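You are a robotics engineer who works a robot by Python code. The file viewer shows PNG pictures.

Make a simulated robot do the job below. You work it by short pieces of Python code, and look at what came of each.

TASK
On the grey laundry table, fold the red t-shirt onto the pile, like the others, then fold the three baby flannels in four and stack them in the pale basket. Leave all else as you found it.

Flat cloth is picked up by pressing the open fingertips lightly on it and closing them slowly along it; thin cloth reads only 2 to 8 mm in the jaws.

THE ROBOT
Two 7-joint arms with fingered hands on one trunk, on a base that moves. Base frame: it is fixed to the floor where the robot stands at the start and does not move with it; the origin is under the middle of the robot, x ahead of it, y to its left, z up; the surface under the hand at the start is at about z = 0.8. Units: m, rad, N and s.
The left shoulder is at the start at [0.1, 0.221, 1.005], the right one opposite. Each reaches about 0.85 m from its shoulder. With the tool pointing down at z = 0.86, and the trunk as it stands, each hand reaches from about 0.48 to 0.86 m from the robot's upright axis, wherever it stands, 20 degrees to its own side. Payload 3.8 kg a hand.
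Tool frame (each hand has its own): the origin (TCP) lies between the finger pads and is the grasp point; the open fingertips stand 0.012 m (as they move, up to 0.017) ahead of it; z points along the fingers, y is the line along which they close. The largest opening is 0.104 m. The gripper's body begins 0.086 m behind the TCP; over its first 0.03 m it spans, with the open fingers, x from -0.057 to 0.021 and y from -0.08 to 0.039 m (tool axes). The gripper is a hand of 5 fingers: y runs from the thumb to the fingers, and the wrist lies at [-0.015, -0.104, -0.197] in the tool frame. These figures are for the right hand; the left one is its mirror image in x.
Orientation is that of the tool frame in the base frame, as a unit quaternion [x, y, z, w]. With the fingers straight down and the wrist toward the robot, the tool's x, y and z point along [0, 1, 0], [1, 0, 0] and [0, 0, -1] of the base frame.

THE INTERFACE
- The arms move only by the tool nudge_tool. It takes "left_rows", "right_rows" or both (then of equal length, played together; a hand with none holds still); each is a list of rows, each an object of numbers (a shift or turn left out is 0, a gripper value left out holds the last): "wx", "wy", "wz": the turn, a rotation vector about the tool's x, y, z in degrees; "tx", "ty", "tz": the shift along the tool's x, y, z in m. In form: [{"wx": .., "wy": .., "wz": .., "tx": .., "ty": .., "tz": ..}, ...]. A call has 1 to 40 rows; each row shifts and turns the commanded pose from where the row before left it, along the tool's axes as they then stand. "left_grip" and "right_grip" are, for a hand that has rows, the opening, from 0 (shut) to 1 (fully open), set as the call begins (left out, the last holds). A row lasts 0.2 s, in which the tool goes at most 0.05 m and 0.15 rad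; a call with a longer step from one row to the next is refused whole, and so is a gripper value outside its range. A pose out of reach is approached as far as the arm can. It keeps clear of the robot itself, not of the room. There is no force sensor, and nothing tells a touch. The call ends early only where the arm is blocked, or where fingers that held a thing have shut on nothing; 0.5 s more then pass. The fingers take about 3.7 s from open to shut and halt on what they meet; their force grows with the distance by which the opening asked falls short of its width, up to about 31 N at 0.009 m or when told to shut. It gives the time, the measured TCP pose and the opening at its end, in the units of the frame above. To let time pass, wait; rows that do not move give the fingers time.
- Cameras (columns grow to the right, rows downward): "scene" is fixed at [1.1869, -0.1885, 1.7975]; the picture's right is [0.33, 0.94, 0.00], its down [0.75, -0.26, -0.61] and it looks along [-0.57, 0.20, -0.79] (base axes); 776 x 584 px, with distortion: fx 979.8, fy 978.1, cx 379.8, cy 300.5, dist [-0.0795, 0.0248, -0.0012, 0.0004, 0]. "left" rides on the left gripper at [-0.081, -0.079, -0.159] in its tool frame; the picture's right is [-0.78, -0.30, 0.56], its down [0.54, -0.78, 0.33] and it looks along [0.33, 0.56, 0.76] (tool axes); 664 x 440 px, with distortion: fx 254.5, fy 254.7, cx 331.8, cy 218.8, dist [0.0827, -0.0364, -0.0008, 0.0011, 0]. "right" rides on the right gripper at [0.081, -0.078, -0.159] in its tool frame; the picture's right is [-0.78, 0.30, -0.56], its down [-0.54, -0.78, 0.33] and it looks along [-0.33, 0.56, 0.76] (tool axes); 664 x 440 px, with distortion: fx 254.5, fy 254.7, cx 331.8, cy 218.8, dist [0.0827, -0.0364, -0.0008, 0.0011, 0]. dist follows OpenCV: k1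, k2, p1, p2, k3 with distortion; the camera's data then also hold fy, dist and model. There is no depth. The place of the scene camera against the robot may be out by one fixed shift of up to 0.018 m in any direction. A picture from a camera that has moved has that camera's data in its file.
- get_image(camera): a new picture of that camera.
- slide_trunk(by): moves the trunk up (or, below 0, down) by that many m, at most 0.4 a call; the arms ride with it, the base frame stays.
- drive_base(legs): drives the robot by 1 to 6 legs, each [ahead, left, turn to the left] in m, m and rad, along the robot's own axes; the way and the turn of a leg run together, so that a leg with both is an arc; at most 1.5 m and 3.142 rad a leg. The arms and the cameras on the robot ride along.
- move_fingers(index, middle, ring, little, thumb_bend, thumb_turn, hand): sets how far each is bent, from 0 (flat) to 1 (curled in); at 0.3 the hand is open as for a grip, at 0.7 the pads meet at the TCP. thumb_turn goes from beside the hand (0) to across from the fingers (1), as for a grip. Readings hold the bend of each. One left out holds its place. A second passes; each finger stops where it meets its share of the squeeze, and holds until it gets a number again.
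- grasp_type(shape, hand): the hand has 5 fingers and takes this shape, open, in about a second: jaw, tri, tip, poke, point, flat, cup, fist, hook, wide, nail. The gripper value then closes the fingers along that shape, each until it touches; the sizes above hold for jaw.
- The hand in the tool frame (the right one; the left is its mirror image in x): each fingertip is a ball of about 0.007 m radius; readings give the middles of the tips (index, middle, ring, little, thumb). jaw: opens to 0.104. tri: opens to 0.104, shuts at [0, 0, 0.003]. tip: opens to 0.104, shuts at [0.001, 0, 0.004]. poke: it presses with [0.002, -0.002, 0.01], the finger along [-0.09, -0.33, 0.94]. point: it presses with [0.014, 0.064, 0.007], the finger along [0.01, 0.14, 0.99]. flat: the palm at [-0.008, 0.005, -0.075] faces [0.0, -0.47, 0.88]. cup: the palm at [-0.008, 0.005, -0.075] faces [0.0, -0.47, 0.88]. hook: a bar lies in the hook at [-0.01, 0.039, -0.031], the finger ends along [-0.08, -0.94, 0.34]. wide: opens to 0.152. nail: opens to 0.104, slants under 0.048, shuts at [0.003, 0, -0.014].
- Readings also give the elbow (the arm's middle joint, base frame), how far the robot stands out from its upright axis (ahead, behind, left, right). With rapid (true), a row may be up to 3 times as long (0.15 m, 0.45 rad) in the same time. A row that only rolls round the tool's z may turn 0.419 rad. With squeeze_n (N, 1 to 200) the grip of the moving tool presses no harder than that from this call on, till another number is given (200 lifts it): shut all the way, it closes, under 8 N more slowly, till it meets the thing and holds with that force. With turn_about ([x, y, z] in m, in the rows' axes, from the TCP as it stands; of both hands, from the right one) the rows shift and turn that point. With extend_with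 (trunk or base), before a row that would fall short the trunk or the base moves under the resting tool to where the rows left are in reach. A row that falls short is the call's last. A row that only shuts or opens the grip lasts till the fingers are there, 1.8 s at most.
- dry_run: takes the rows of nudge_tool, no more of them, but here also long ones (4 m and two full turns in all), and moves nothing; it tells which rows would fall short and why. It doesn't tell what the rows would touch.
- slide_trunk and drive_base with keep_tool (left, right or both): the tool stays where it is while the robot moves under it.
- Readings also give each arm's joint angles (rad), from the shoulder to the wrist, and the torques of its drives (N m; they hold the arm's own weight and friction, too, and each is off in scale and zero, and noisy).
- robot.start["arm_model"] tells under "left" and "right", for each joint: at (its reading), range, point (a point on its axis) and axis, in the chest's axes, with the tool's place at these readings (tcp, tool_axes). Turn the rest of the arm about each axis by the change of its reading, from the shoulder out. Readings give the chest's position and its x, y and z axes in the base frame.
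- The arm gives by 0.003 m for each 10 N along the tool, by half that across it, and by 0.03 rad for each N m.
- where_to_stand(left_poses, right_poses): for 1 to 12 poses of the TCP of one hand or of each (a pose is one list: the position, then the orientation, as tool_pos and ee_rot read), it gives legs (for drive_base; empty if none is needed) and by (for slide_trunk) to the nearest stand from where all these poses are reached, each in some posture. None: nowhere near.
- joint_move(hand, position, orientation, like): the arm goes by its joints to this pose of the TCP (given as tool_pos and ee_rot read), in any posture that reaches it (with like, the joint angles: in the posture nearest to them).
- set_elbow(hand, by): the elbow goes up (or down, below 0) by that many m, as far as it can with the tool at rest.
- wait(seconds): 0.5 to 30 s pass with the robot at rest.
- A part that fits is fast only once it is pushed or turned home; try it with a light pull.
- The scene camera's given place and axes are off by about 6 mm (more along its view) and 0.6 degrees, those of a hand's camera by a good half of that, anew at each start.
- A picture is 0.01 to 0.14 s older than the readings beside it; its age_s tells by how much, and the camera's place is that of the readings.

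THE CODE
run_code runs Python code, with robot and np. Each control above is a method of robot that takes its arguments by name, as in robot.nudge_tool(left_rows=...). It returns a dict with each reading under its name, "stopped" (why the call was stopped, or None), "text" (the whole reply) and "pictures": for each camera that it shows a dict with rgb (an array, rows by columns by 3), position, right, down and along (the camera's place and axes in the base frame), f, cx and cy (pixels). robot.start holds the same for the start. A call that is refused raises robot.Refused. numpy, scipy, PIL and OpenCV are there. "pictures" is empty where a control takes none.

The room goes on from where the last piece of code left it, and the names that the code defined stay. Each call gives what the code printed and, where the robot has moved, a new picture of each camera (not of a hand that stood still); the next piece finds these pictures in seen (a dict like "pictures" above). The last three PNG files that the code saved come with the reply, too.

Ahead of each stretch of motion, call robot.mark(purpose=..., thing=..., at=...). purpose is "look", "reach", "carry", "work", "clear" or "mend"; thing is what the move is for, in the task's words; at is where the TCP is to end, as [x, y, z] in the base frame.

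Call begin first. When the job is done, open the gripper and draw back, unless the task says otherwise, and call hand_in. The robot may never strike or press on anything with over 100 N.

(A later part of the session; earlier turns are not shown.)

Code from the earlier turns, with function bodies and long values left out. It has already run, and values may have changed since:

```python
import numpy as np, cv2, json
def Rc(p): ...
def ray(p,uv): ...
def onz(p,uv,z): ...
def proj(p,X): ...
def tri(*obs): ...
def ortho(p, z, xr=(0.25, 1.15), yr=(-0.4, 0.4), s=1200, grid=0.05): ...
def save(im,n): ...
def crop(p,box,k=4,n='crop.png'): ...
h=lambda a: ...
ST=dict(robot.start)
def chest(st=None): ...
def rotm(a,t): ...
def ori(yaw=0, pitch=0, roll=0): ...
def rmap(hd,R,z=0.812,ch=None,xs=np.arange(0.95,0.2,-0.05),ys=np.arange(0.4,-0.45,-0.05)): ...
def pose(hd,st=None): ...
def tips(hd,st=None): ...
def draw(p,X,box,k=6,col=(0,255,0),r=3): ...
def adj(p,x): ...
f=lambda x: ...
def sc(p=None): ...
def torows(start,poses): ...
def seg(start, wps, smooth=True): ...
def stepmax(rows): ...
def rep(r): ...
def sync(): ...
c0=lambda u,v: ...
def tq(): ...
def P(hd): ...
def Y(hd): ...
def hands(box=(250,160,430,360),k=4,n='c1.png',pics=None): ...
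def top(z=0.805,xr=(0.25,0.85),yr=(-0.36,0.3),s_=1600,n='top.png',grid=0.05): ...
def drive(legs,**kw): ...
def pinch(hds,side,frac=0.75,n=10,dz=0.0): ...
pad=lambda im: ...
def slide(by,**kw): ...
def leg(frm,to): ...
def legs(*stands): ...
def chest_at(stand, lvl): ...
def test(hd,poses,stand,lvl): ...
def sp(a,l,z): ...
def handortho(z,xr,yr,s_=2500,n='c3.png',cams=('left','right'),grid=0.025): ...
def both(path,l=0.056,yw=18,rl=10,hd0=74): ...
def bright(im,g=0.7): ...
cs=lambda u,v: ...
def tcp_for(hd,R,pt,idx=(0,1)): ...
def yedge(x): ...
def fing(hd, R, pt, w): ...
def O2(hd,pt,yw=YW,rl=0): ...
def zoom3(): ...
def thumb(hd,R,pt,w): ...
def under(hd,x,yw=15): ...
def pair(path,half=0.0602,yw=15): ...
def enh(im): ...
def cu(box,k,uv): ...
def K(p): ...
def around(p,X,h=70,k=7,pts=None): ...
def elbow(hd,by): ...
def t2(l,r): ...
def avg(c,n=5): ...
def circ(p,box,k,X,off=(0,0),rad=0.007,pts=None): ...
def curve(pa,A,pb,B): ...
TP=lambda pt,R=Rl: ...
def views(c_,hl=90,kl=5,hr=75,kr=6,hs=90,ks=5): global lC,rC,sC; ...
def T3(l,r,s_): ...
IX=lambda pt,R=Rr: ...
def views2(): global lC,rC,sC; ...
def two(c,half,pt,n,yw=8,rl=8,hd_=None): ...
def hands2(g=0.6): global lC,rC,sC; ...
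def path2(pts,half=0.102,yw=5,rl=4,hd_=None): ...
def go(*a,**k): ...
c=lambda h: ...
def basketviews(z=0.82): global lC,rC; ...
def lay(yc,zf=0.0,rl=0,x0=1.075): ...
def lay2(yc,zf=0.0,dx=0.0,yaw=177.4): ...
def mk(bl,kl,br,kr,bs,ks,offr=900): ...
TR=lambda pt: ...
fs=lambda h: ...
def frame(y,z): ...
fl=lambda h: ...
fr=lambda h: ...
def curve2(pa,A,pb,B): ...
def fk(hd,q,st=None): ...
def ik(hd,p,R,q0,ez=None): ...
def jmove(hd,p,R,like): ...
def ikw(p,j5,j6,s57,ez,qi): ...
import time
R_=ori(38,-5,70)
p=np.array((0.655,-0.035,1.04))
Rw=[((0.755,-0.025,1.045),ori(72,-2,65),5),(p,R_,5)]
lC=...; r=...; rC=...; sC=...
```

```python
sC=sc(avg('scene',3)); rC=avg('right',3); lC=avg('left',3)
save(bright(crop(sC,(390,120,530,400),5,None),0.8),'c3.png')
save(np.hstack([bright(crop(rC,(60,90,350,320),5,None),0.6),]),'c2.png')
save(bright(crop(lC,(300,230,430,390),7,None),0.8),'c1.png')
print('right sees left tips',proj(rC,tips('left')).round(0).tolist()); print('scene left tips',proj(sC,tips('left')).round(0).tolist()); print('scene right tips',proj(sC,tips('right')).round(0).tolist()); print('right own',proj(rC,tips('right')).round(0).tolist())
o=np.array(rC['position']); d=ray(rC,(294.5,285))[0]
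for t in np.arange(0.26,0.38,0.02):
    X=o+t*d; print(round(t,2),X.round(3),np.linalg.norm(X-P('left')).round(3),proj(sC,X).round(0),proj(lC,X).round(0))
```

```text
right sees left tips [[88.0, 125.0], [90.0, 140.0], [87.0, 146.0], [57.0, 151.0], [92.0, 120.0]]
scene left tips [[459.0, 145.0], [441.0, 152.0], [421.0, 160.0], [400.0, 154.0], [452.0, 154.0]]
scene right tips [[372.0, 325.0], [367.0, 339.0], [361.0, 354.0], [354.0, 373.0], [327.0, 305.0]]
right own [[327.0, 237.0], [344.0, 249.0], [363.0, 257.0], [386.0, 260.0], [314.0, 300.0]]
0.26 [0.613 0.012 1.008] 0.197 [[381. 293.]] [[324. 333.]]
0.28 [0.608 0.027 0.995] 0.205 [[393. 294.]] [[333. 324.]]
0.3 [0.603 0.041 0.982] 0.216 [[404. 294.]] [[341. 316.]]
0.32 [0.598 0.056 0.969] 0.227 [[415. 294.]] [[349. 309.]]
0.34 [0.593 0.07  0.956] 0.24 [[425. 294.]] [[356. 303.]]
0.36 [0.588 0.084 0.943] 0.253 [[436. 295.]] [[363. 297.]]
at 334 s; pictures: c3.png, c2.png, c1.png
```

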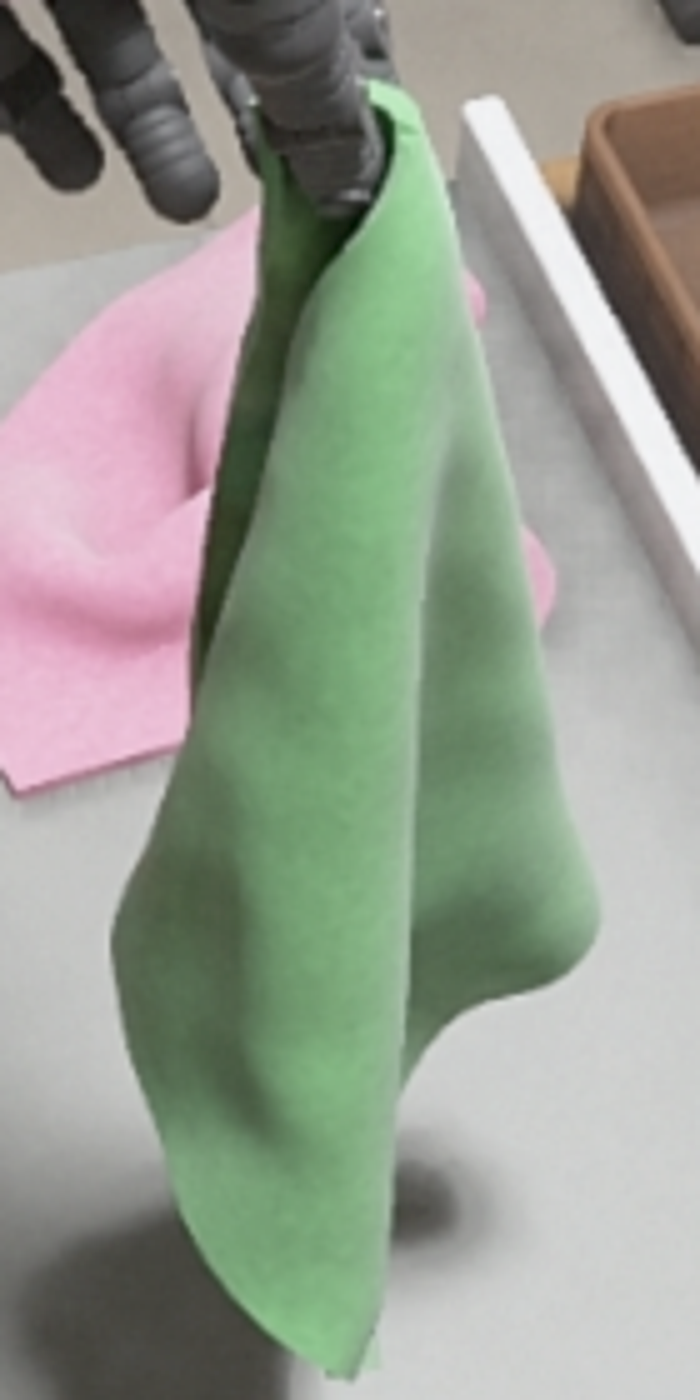

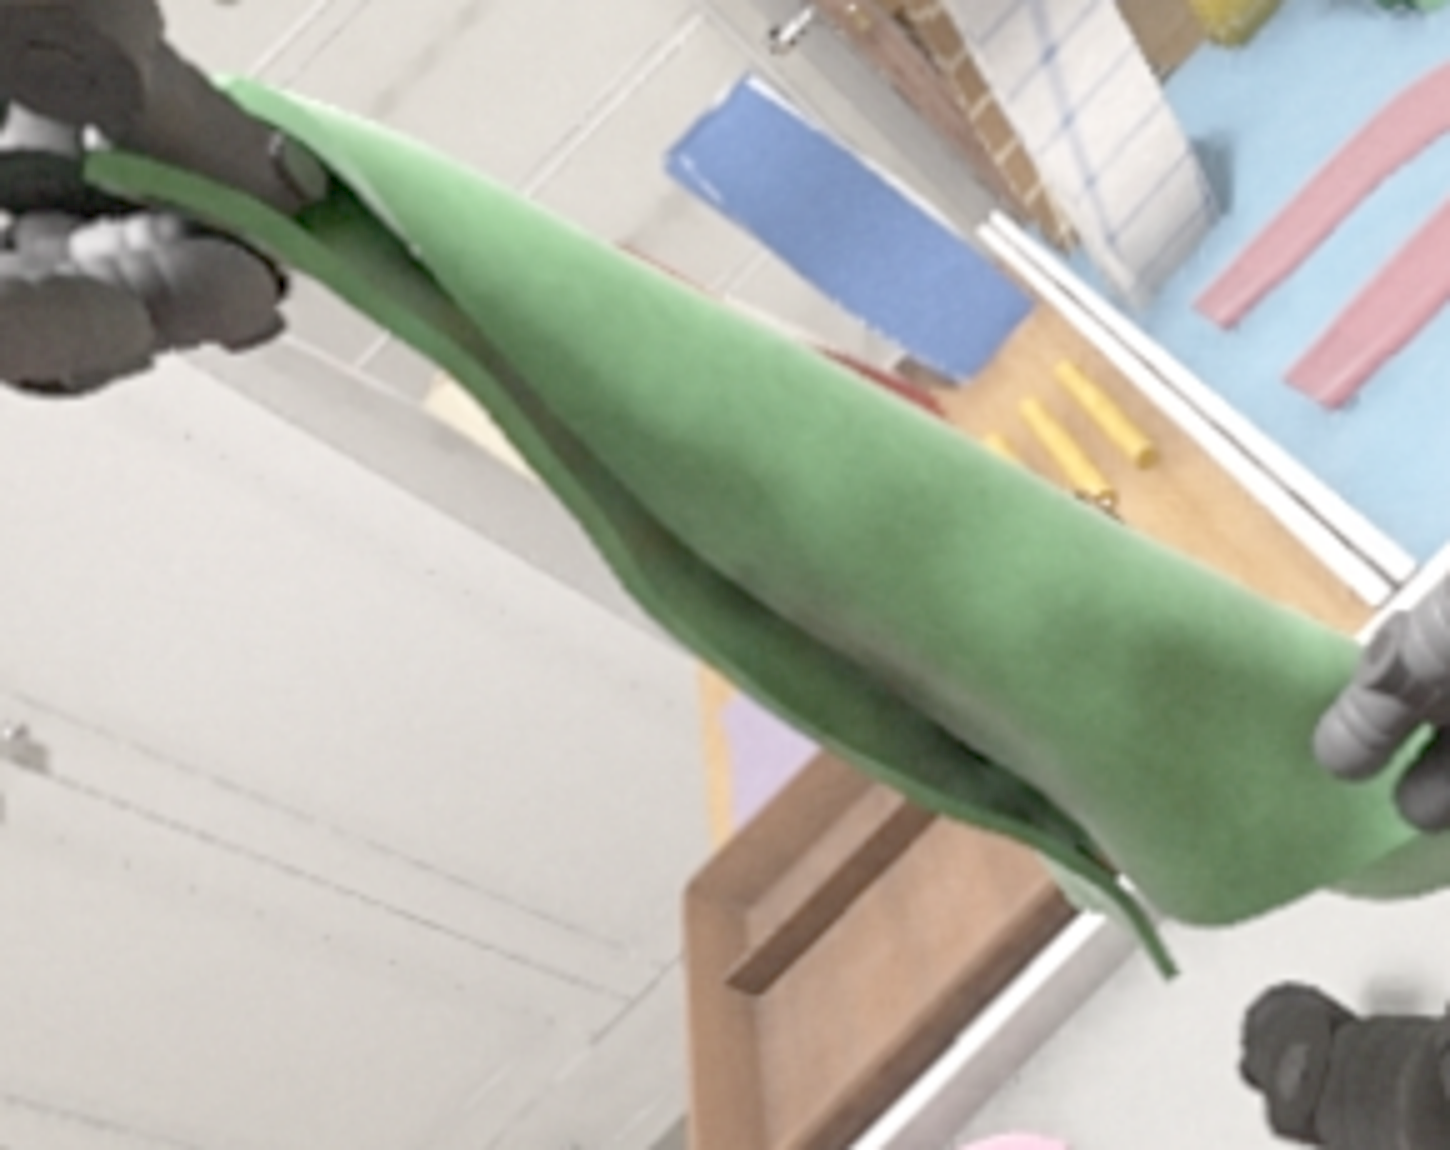

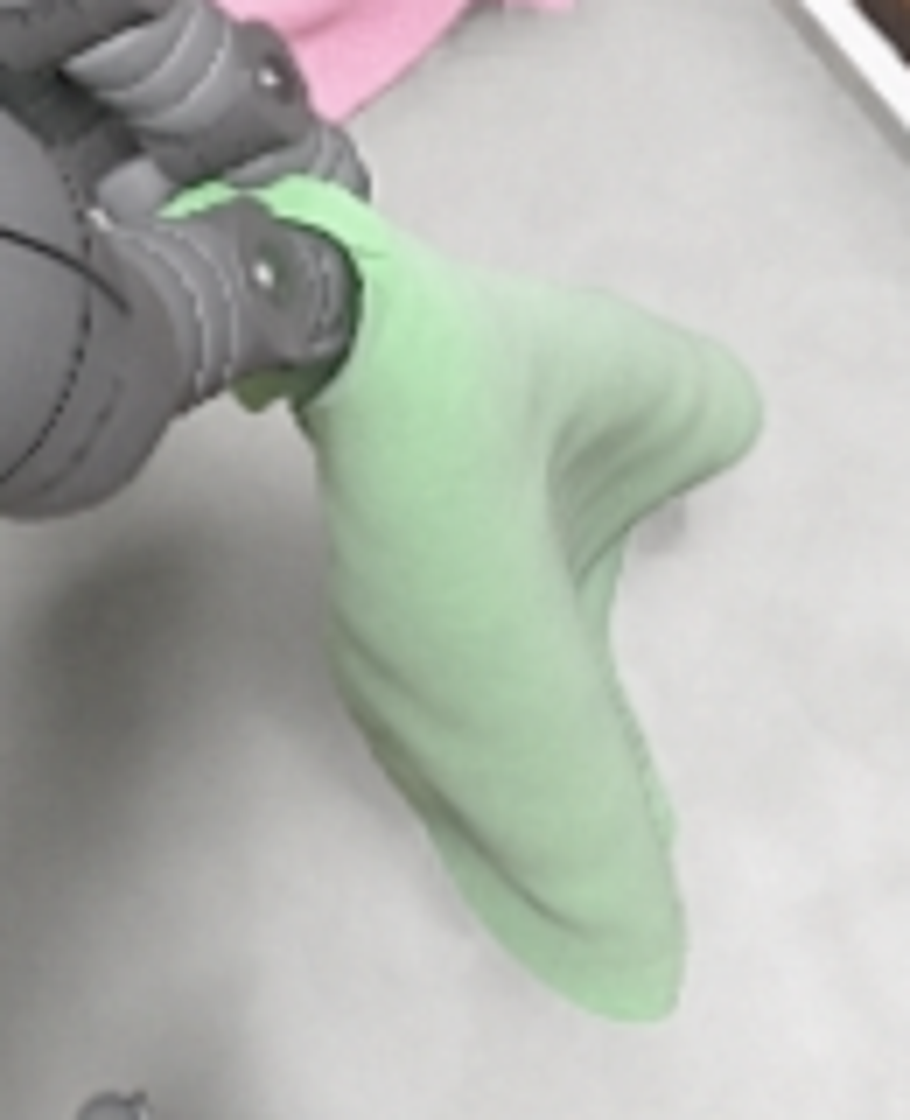

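```python
A=np.array([(400,325),(490,405),(570,500),(640,595),(720,675),(830,750)])/5+[60,90]
B=np.array([(262,170),(260,260),(240,360),(218,470),(200,580),(192,660),(192,710)])/5+[390,120]-[2,1]
print('G hem'); print(curve2(rC,A-[8,0],sC,B).round(3))
A=np.array([(450,300),(560,430),(680,545),(830,630),(1000,740),(1120,870),(1200,922)])/5+[60,90]
B=np.array([(305,310),(280,420),(245,540),(205,680),(160,820),(112,930),(135,1060),(190,1230)])/5+[390,120]-[2,1]
print('H lobe (silhouettes, rough)'); print(curve2(rC,A-[8,0],sC,B).round(3))
for yw,pt,rl in((20,-10,60),(20,0,60),(25,-10,70),(20,0,45),(10,-10,45),(30,0,60),(10,0,60)):
    R_=ori(yw,pt,rl); out=[]
    for p in((0.605,0.06,1.07),(0.6,0.075,0.975)):
        q,e=ik('right',np.array(p),R_,np.array(ST['right_joint angles']),None); out.append((q[4:].round(2).tolist(),round(e,3),fk('right',q)[2][3].round(2).tolist()))
    print(yw,pt,rl,'hd',round(np.degrees(np.arctan2(R_[1,2],R_[0,2]))),'cam',(np.array((0.605,0.06,1.07))+R_@[0.081,-0.078,-0.159]).round(2),out)
print(fk('left',ST['left_joint angles'])[2].round(2))
```

```text
G hem
[[0.618 0.064 1.166]
 [0.615 0.064 1.151]
 [0.609 0.066 1.134]
 [0.6   0.07  1.116]
 [0.595 0.07  1.096]
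 [0.593 0.07  1.072]]
H lobe (silhouettes, rough)
[[0.623 0.072 1.163]
 [0.615 0.075 1.141]
 [0.61  0.075 1.116]
 [0.613 0.068 1.089]
 [0.615 0.061 1.051]
 [0.606 0.059 1.008]
 [0.608 0.052 0.986]]
20 -10 60 hd 116 cam [ 0.59 -0.05  1.23] [([0.37, -2.01, 2.78], np.float64(0.0), [0.89, -0.16, 1.06]), ([0.0, -1.92, 2.7], np.float64(0.0), [0.88, -0.18, 0.96])]
20 0 60 hd 110 cam [ 0.56 -0.06  1.22] [([0.43, -2.01, 2.77], np.float64(0.0), [0.89, -0.16, 1.09]), ([-0.05, -1.95, 2.63], np.float64(0.0), [0.88, -0.18, 0.97])]
25 -10 70 hd 119 cam [ 0.61 -0.07  1.21] [([-0.01, -1.94, 2.67], np.float64(0.0), [0.89, -0.17, 0.99]), ([-0.11, -1.81, 2.8], np.float64(0.0), [0.91, -0.19, 0.95])]
20 0 45 hd 110 cam [ 0.55 -0.02  1.24] [([0.72, -2.01, 2.63], np.float64(0.0), [0.87, -0.17, 1.12]), ([0.25, -2.01, 2.53], np.float64(0.0), [0.86, -0.17, 1.02])]
10 -10 45 hd 110 cam [ 0.57 -0.    1.25] [([0.89, -2.01, 2.85], np.float64(0.0), [0.86, -0.18, 1.14]), ([0.51, -2.01, 2.82], np.float64(0.0), [0.86, -0.17, 1.05])]
30 0 60 hd 120 cam [ 0.59 -0.06  1.22] [([0.1, -1.94, 2.44], np.float64(0.0), [0.9, -0.17, 1.01]), ([-0.0, -1.82, 2.56], np.float64(0.0), [0.91, -0.18, 0.97])]
10 0 60 hd 100 cam [ 0.55 -0.05  1.22] [([-0.59, -2.01, 2.24], np.float64(0.089), [0.81, -0.21, 0.95]), ([0.41, -2.01, 2.99], np.float64(0.0), [0.85, -0.17, 1.06])]
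[[ 0.56 -0.44  1.06]
 [ 0.49 -0.44  1.06]
 [ 0.47 -0.37  1.12]
 [ 0.45 -0.22  1.26]
 [ 0.51 -0.15  1.31]
 [ 0.69 -0.03  1.38]
 [ 0.66 -0.01  1.34]]
at 334 s; pictures: none, as the robot has not moved
```

```python
RG=ori(21,0,66)
p=tcp_for('right',RG,(0.612,0.040,1.075)); print(p.round(3))
Rw=[(p+[0.022,-0.04,-0.012],ori(27,-2,68),3),(p,RG,4)]
r=go(right=Rw,dry=True)
if 'every row is in reach' in r['text']:
    robot.mark(purpose='reach',thing='green flannel',at=list(p))
    r=go(right=Rw); print(ST['right_joint angles'],ST['right_elbow'])
    sC=sc(); lC=avg('left',1); rC=avg('right',2)
    save(np.hstack([bright(crop(rC,(170,120,450,380),4,None),0.6),bright(crop(sC,(360,140,530,400),4,None),0.8)]),'c2.png')
```

```text
[0.591 0.029 1.079]
{'right_rows': array([0.022, 0.067])}
every row is in reach
right fingertips at the last pose, as now bent (base frame): [[0.611, 0.042, 1.083], [0.613, 0.035, 1.068], [0.617, 0.026, 1.054], [0.626, 0.011, 1.045], [0.566, 0.021, 1.078]]
t 335.1 stopped stopped in row 5 (right hand): the arm was blocked; the commanded pose is now the measured one base [0.7078, -0.524, 1.532]
  left [0.6101 0.0657 1.1918] dev mm [-5.2 -9.7 -2.7] deg [ 0.2 -0.1 -0.2] w 0.0 [0.69, 0.7, 0.72, 0.72, 0.7, 1.0]
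  right [ 0.6108 -0.025   1.0701] dev mm [ 20.1 -53.8  -8.8] deg [2.1 2.9 7.5] w 0.0345 [0.57, 0.57, 0.57, 0.57, 0.57, 1.0]
time_s: 335.1
left_tool_pos: [0.6101, 0.0657, 1.1918]
left_ee_rot: [-0.621, 0.76, 0.101, 0.164]
left_gripper_width: 0.0
left_shape: jaw
left_bend: [0.69, 0.7, 0.72, 0.72, 0.7, 1.0]
left_fingertips: [[-0.0076, 0.0041, 0.0045], [0.0098, 0.0046, 0.0049], [0.0274, -0.0003, 0.0], [0.0422, 0.002, -0.0134], [-0.0003, -0.0048, 0.0022]]
left_joint angles: [2.545, 0.284, -1.737, 1.189, 1.485, -1.993, 2.213]
left_joint torques: [14.62, 0.52, 4.72, -3.64, -0.67, -0.02, -0.04]
left_elbow: [0.447, -0.2172, 1.2549]
right_tool_pos: [0.6108, -0.025, 1.0701]
right_ee_rot: [0.428, 0.704, 0.279, -0.494]
right_gri
[1.121, -0.223, -1.012, 1.965, -0.553, -2.0, 2.18] [0.8538, -0.2267, 0.9002]
at 336 s; pictures: scene, right, left, c2.png
```

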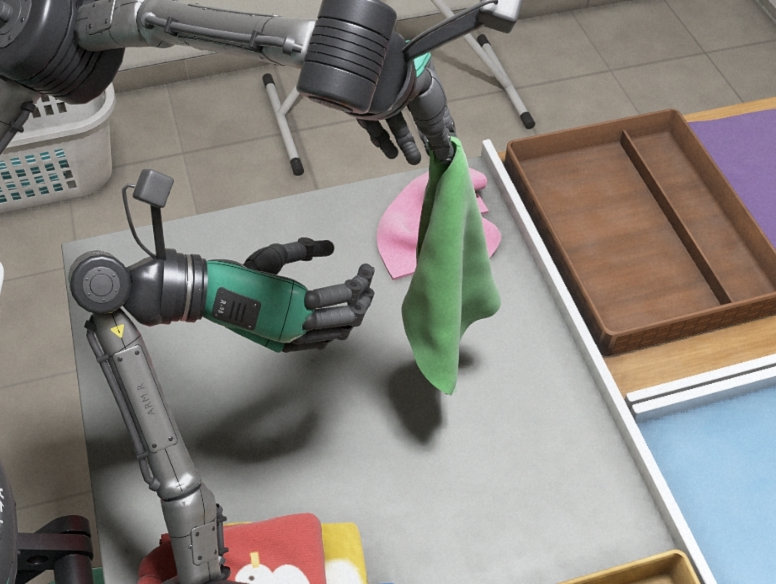

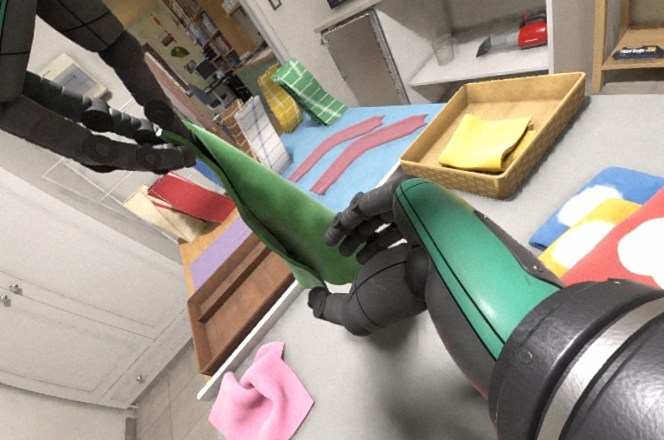

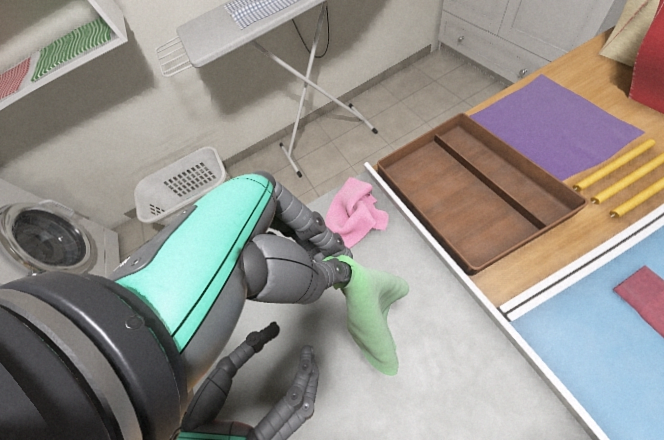

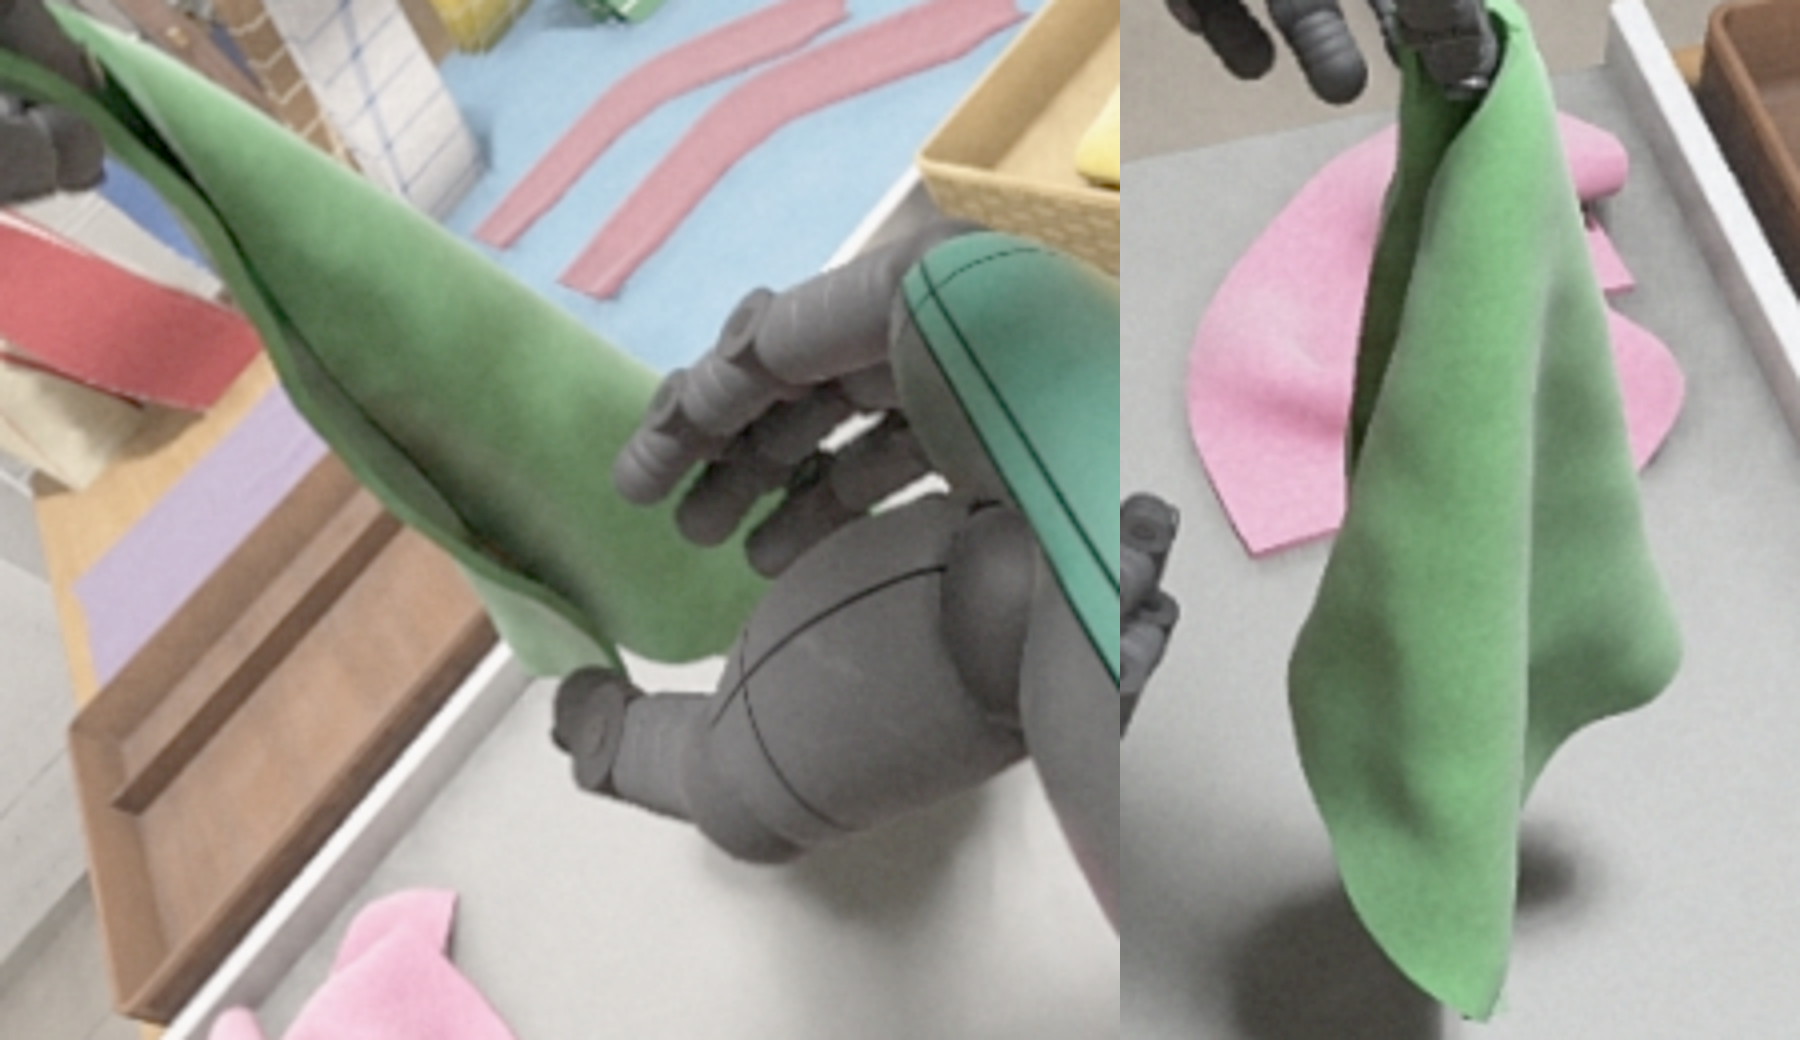

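```python
print(ST['right_joint torques'])
robot.mark(purpose='mend',thing='pile of t-shirts',at=list(P('right')+[0,0,0.10]))
r=slide(0.10)
print(ST['right_joint angles'],ST['right_elbow'],ST['left_joint angles'],ST['right_joint torques'])
sC=sc(); rC=avg('right',2); lC=avg('left',1)
```

```text
[-37.07, 6.44, -0.23, 4.23, -0.85, 0.94, -0.15]
t 338.2 stopped None base [0.7079, -0.5239, 1.532]
  left [0.6154 0.0759 1.2901] dev mm [0. 0. 0.] deg [0. 0. 0.] w 0.0 [0.69, 0.7, 0.72, 0.72, 0.7, 1.0]
  right [ 0.6162 -0.0147  1.1625] dev mm [0. 0. 0.] deg [0. 0. 0.] w 0.0345 [0.57, 0.57, 0.57, 0.57, 0.57, 1.0]
 chest [0.7094, -0.5203, 1.1798] [[0.0422, 0.9928, -0.1121], [-0.9991, 0.0424, -0.0001], [0.0046, 0.112, 0.9937]] [-0.253, 0.204] [0.62, 0.36, 0.35, 0.34]
[1.314, -0.017, -1.169, 1.887, -0.099, -2.005, 2.545] [0.9109, -0.214, 1.0818] [2.285, 0.218, -1.602, 1.026, 1.288, -2.011, 2.115] [14.03, -3.07, 5.88, 2.53, -0.77, 0.25, -0.15]
at 339 s; pictures: scene, right, left
```

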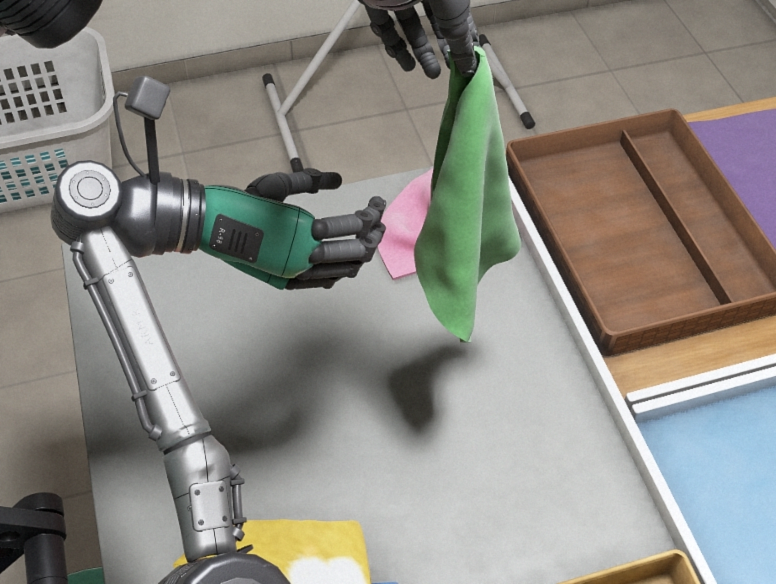

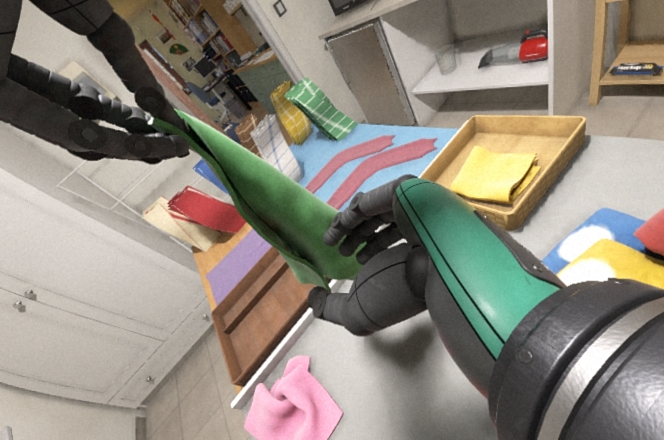

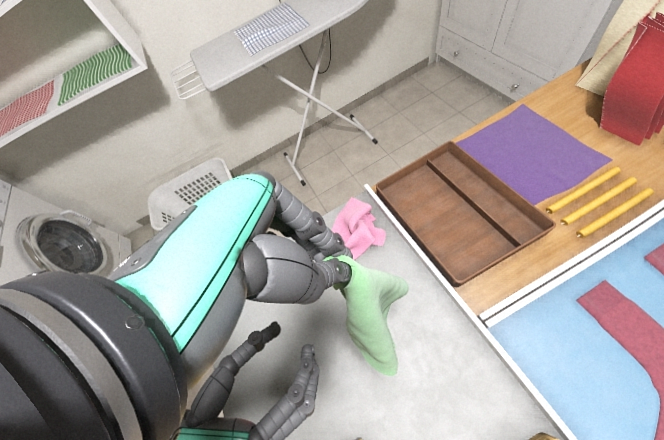

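```python
save(bright(crop(rC,(480,160,664,320),6,None),0.9),'c2.png')
save(crop(sC,(40,440,460,584),4,None),'c3.png')
print(np.round(rC['position'],3))
for n,uv,z in(('blue far corner',(604,208),0.82),('blue left corner',(543,258),0.82),('yellow corner',(603,240),0.84),('red',(634,234),0.85),('red2',(660,210),0.85)):
    print(n,onz(rC,uv,z).round(3))
for uv in((360,522),(245,520),(176,562),(372,583)): print(uv,onz(sC,uv,0.835).round(3))
import os; print(sorted(os.listdir('/workdir/runs/start0'))[-40:])
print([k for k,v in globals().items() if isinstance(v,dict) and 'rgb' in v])
```

```text
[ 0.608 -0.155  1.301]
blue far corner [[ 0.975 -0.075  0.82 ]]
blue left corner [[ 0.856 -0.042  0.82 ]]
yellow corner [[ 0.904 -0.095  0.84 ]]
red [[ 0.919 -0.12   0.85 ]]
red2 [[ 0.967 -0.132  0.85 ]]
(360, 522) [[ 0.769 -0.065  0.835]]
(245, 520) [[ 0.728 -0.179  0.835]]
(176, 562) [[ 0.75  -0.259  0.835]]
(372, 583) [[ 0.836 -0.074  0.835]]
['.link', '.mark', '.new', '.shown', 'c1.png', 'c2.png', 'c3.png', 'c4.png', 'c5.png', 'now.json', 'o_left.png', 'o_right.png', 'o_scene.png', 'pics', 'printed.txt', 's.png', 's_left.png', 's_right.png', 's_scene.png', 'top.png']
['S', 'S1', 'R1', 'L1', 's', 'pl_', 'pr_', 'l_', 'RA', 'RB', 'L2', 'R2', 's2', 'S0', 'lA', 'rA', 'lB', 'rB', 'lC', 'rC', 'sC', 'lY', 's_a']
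at 339 s; pictures: c2.png, c3.png
```

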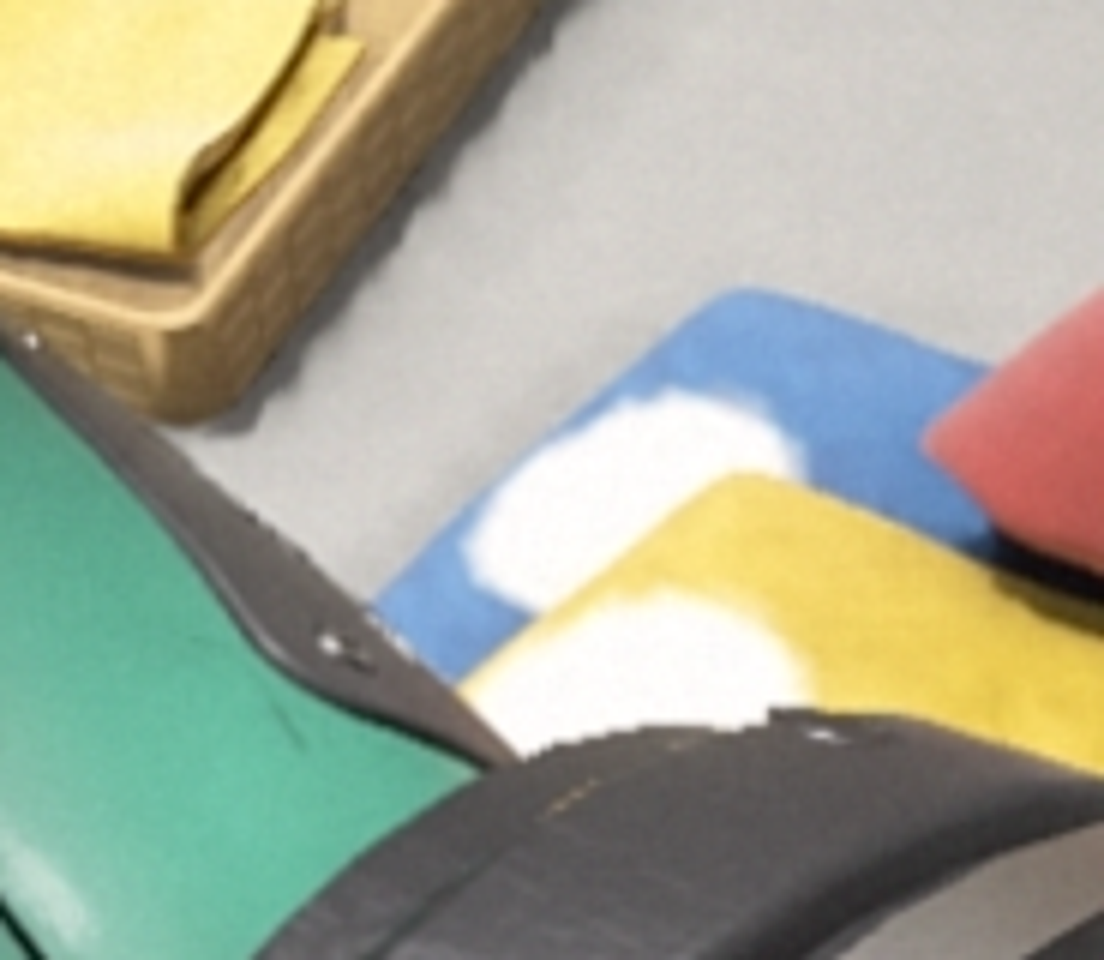

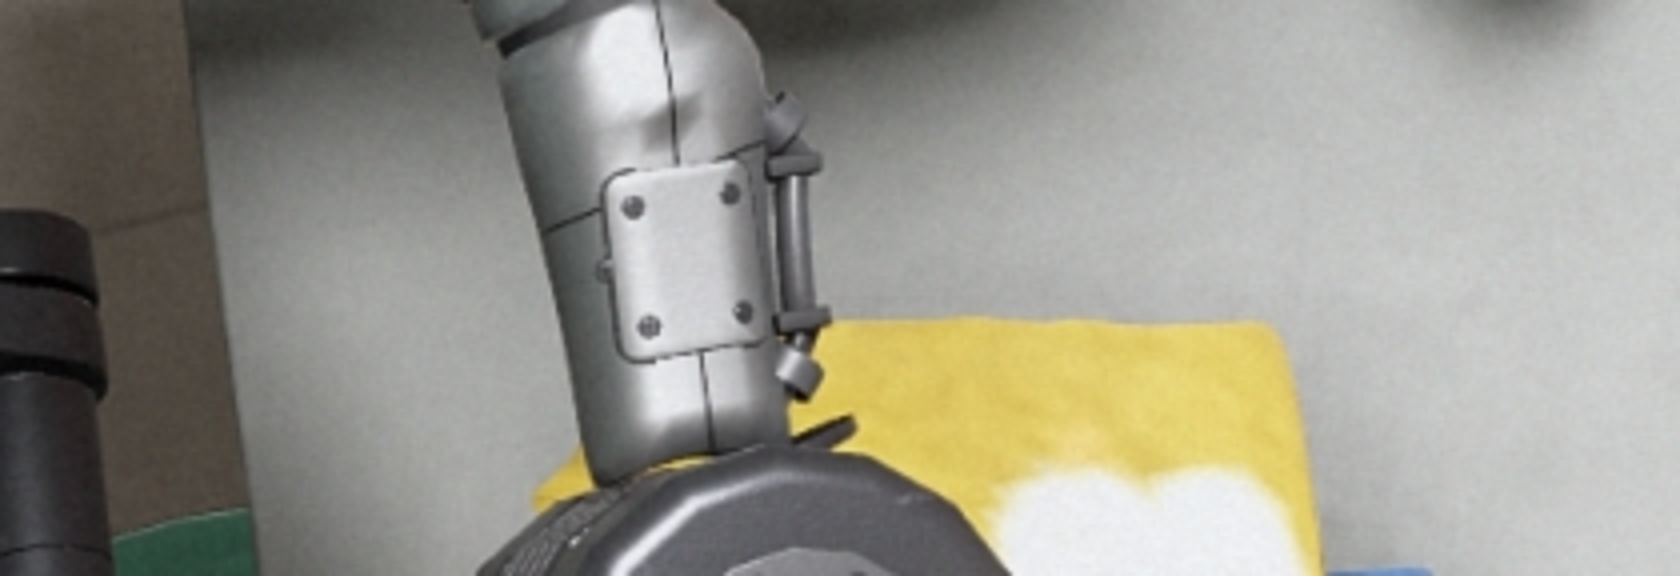

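```python
fs=sorted(os.listdir('/workdir/runs/start0/pics')); print(len(fs),fs[:6],fs[-6:])
ims=[]
for k in ['R1','L1','pl_','pr_','l_','RA','RB','L2','R2','lA','rA','lB','rB','lY']:
    p=globals()[k]; im=cv2.resize(p['rgb'],(498,330)).copy(); cv2.putText(im,k,(5,25),0,0.9,(255,0,255),2); ims.append(im)
for c in('left','right'):
    im=cv2.resize(robot.start['pictures'][c]['rgb'],(498,330)).copy(); cv2.putText(im,'start '+c,(5,25),0,0.9,(255,0,255),2); ims.append(im)
save(np.vstack([np.hstack(ims[i:i+4]) for i in range(0,16,4)]),'c2.png')
save(robot.start['pictures']['scene']['rgb'],'c3.png')
```

```text
1376 ['000_left.json', '000_left.png', '000_right.json', '000_right.png', '000_scene.json', '000_scene.png'] ['658_left.json', '658_left.png', '658_right.json', '658_right.png', '658_scene.json', '658_scene.png']
at 339 s; pictures: c2.png, c3.png
```

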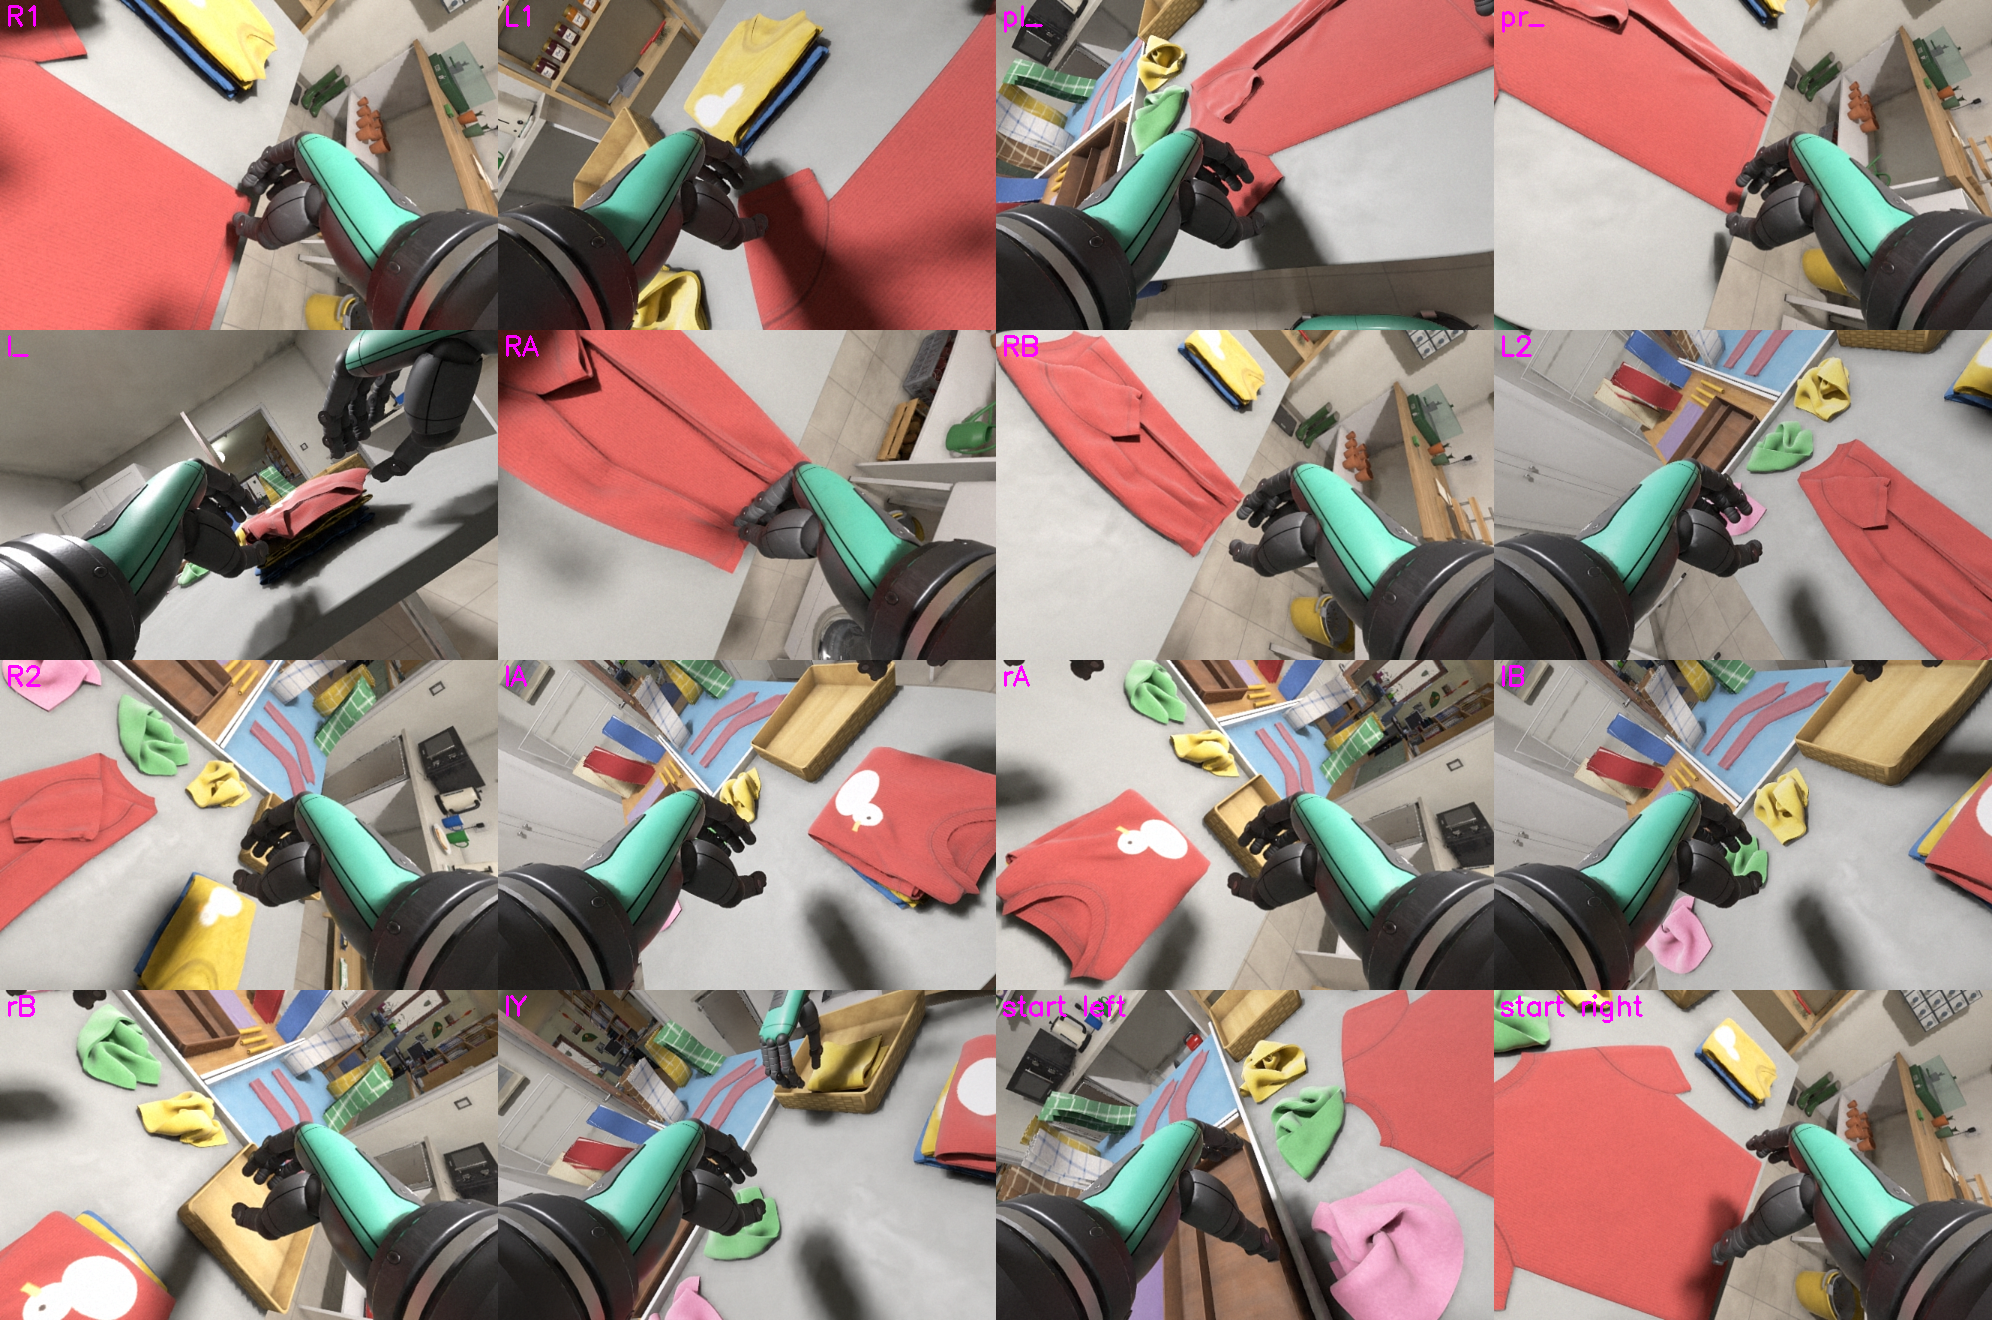

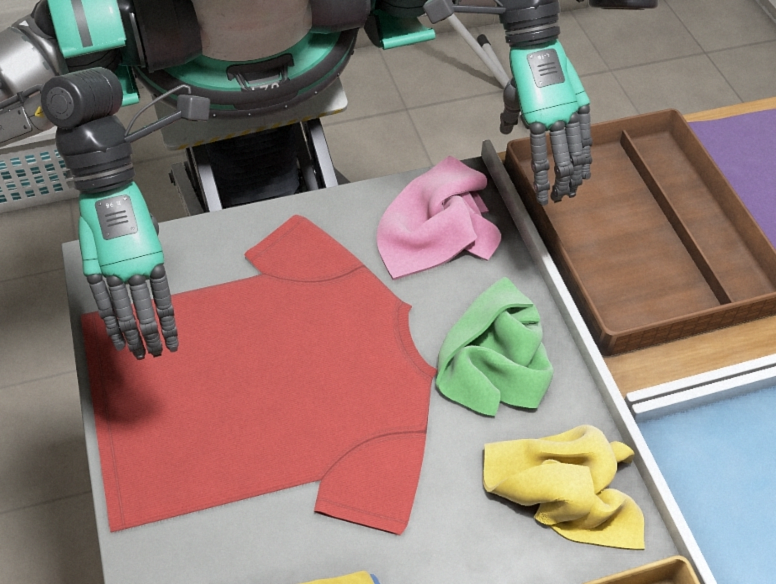

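```python
def simcam(hd,p,R):
    b=rC if hd=='right' else lC; ph,Rh=pose(hd)
    c=dict(b); T=R@Rh.T
    c['position']=np.array(p)+T@(np.array(b['position'])-ph)
    for k in('right','down','along'): c[k]=T@np.array(b[k])
    return c
print(rC.keys())
pts=np.array([(0.72,-0.27,0.83),(0.76,-0.05,0.83),(1.0,-0.05,0.83),(1.05,-0.33,0.83),(0.91,-0.21,1.0),(0.91,-0.21,0.92)])
q0=np.array(ST['right_joint angles'])
for p,o in(((0.70,-0.13,1.08),(15,0,10)),((0.70,-0.13,1.08),(30,-10,0)),((0.72,-0.12,1.10),(10,-15,20)),((0.74,-0.12,1.10),(0,10,0)),((0.74,-0.16,1.12),(20,20,-15)),((0.78,-0.14,1.10),(50,-15,0))):
    R_=ori(*o); c=simcam('right',p,R_); q,e=ik('right',np.array(p),R_,q0,1.10)
    print(p,o,np.round(c['position'],2),proj(c,pts).round(0).astype(int).tolist(),q.round(2),round(e,3),fk('right',q)[2][3].round(2))
```

```text
dict_keys(['position', 'right', 'down', 'along', 'f', 'cx', 'cy', 'fy', 'dist', 'model', 'age_s', 'rgb'])
(0.7, -0.13, 1.08) (15, 0, 10) [ 0.61 -0.1   1.25] [[338, 357], [250, 249], [326, 174], [426, 241], [419, 212], [387, 232]] [ 1.99  0.21 -1.53  1.88  1.57 -2.01  2.89] 0.177 [ 0.98 -0.21  1.27]
(0.7, -0.13, 1.08) (30, -10, 0) [ 0.62 -0.08  1.25] [[304, 338], [259, 211], [356, 164], [426, 263], [432, 238], [394, 243]] [ 1.84  0.3  -1.37  1.87  1.51 -2.01  2.51] 0.153 [ 1.   -0.21  1.23]
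(0.72, -0.12, 1.1) (10, -15, 20) [ 0.69 -0.1   1.29] [[376, 329], [283, 242], [348, 147], [470, 200], [444, 189], [415, 208]] [ 1.79  0.41 -1.28  2.04  1.42 -2.01  3.  ] 0.163 [ 1.03 -0.22  1.21]
(0.74, -0.12, 1.1) (0, 10, 0) [ 0.63 -0.04  1.25] [[298, 382], [176, 298], [249, 189], [355, 240], [357, 225], [327, 245]] [ 2.29  0.09 -1.85  1.61  1.97 -2.01  2.85] 0.174 [ 0.94 -0.24  1.34]
(0.74, -0.16, 1.12) (20, 20, -15) [ 0.59 -0.09  1.22] [[187, 430], [81, 276], [215, 202], [305, 287], [312, 254], [276, 272]] [ 2.6  -0.22 -2.1   1.56  2.18 -2.01  2.36] 0.085 [ 0.85 -0.3   1.39]
(0.78, -0.14, 1.1) (50, -15, 0) [ 0.7  -0.11  1.28] [[228, 353], [235, 208], [355, 196], [398, 323], [389, 294], [356, 287]] [ 1.7   0.61 -1.15  2.1   1.45 -2.01  2.03] 0.127 [ 1.09 -0.24  1.19]
at 339 s; pictures: none, as the robot has not moved
```

```python
mask=np.zeros((440,664),np.uint8); cv2.fillPoly(mask,[np.array([(300,310),(305,285),(320,235),(355,190),(405,172),(460,188),(560,280),(664,275),(664,440),(495,440),(490,380),(425,320),(355,340)])],1)
dist=cv2.distanceTransform(np.pad(1-mask,1),cv2.DIST_L2,3)[1:-1,1:-1]
pts=np.array([(0.74,-0.27,0.83),(0.76,-0.05,0.83),(1.0,-0.05,0.83),(1.05,-0.33,0.83),(0.85,-0.33,0.83),(0.91,-0.21,1.0),(0.91,-0.21,0.92)])
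rng=np.random.default_rng(0); res=[]
for _ in range(6000):
    q=q0.copy(); q[3]=rng.uniform(1.0,2.0); q[4]=rng.uniform(-0.5,2.2); q[5]=rng.uniform(-1.95,-0.9); q[6]=rng.uniform(1.0,2.95); q[2]+=rng.uniform(-0.3,0.2)
    p,R_,J=fk('right',q); c=simcam('right',p,R_)
    if ((pts-c['position'])@c['along']).min()<0.05: continue
    uv=proj(c,pts); ok=[dist[int(v),int(u)] if 0<=u<664 and 0<=v<440 else -50 for u,v in uv]
    res.append((sum(min(o,8) for o in ok)-3*np.abs(q-q0).sum(),q,p,R_,uv,c['position']))
res.sort(key=lambda t:-t[0])
for s_,q,p,R_,uv,cp in res[:6]: print(round(s_,1),q.round(2),p.round(2),'z',R_[:,2].round(2),'y',R_[:,1].round(2),cp.round(2),uv.round(0).astype(int).tolist())
```

```text
21.6 [ 1.31 -0.02 -1.47  1.13  1.58 -1.94  1.96] [ 0.64 -0.17  0.86] z [-0.29 -0.78 -0.55] y [ 0.72  0.21 -0.66] [ 0.58 -0.01  0.96] [[384, 272], [467, 67], [623, 45], [512, 225], [433, 267], [664, 296], [571, 239]]
17.4 [ 1.31 -0.02 -1.35  1.64  0.93 -1.92  1.89] [ 0.59 -0.14  0.92] z [-0.14 -0.32 -0.94] y [ 0.4   0.85 -0.35] [ 0.51 -0.12  1.1 ] [[394, 365], [417, 196], [524, 217], [538, 384], [454, 403], [655, 364], [558, 336]]
16.8 [ 1.31 -0.02 -1.18  1.3   0.87 -1.89  1.83] [ 0.63 -0.03  0.93] z [-0.28 -0.3  -0.91] y [ 0.63  0.66 -0.41] [0.57 0.02 1.11] [[407, 405], [392, 238], [515, 206], [554, 358], [473, 410], [656, 382], [561, 347]]
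15.6 [ 1.31 -0.02 -1.26  1.06  1.01 -1.93  1.84] [ 0.68 -0.04  0.87] z [-0.24 -0.46 -0.86] y [ 0.77  0.45 -0.45] [0.61 0.06 1.03] [[388, 391], [372, 231], [499, 167], [512, 306], [445, 371], [637, 364], [539, 321]]
15.2 [ 1.31 -0.02 -1.03  1.3   1.07 -1.82  1.7 ] [ 0.59 -0.05  0.98] z [-0.46 -0.46 -0.76] y [ 0.38  0.67 -0.64] [0.57 0.02 1.16] [[414, 364], [435, 222], [594, 218], [590, 382], [479, 393], [664, 417], [586, 364]]
14.8 [ 1.31 -0.02 -1.02  1.2   1.08 -1.94  1.57] [ 0.63 -0.05  0.96] z [-0.34 -0.58 -0.74] y [ 0.42  0.61 -0.67] [0.59 0.04 1.13] [[364, 351], [397, 216], [540, 218], [516, 361], [421, 374], [587, 414], [517, 354]]
at 339 s; pictures: none, as the robot has not moved
```

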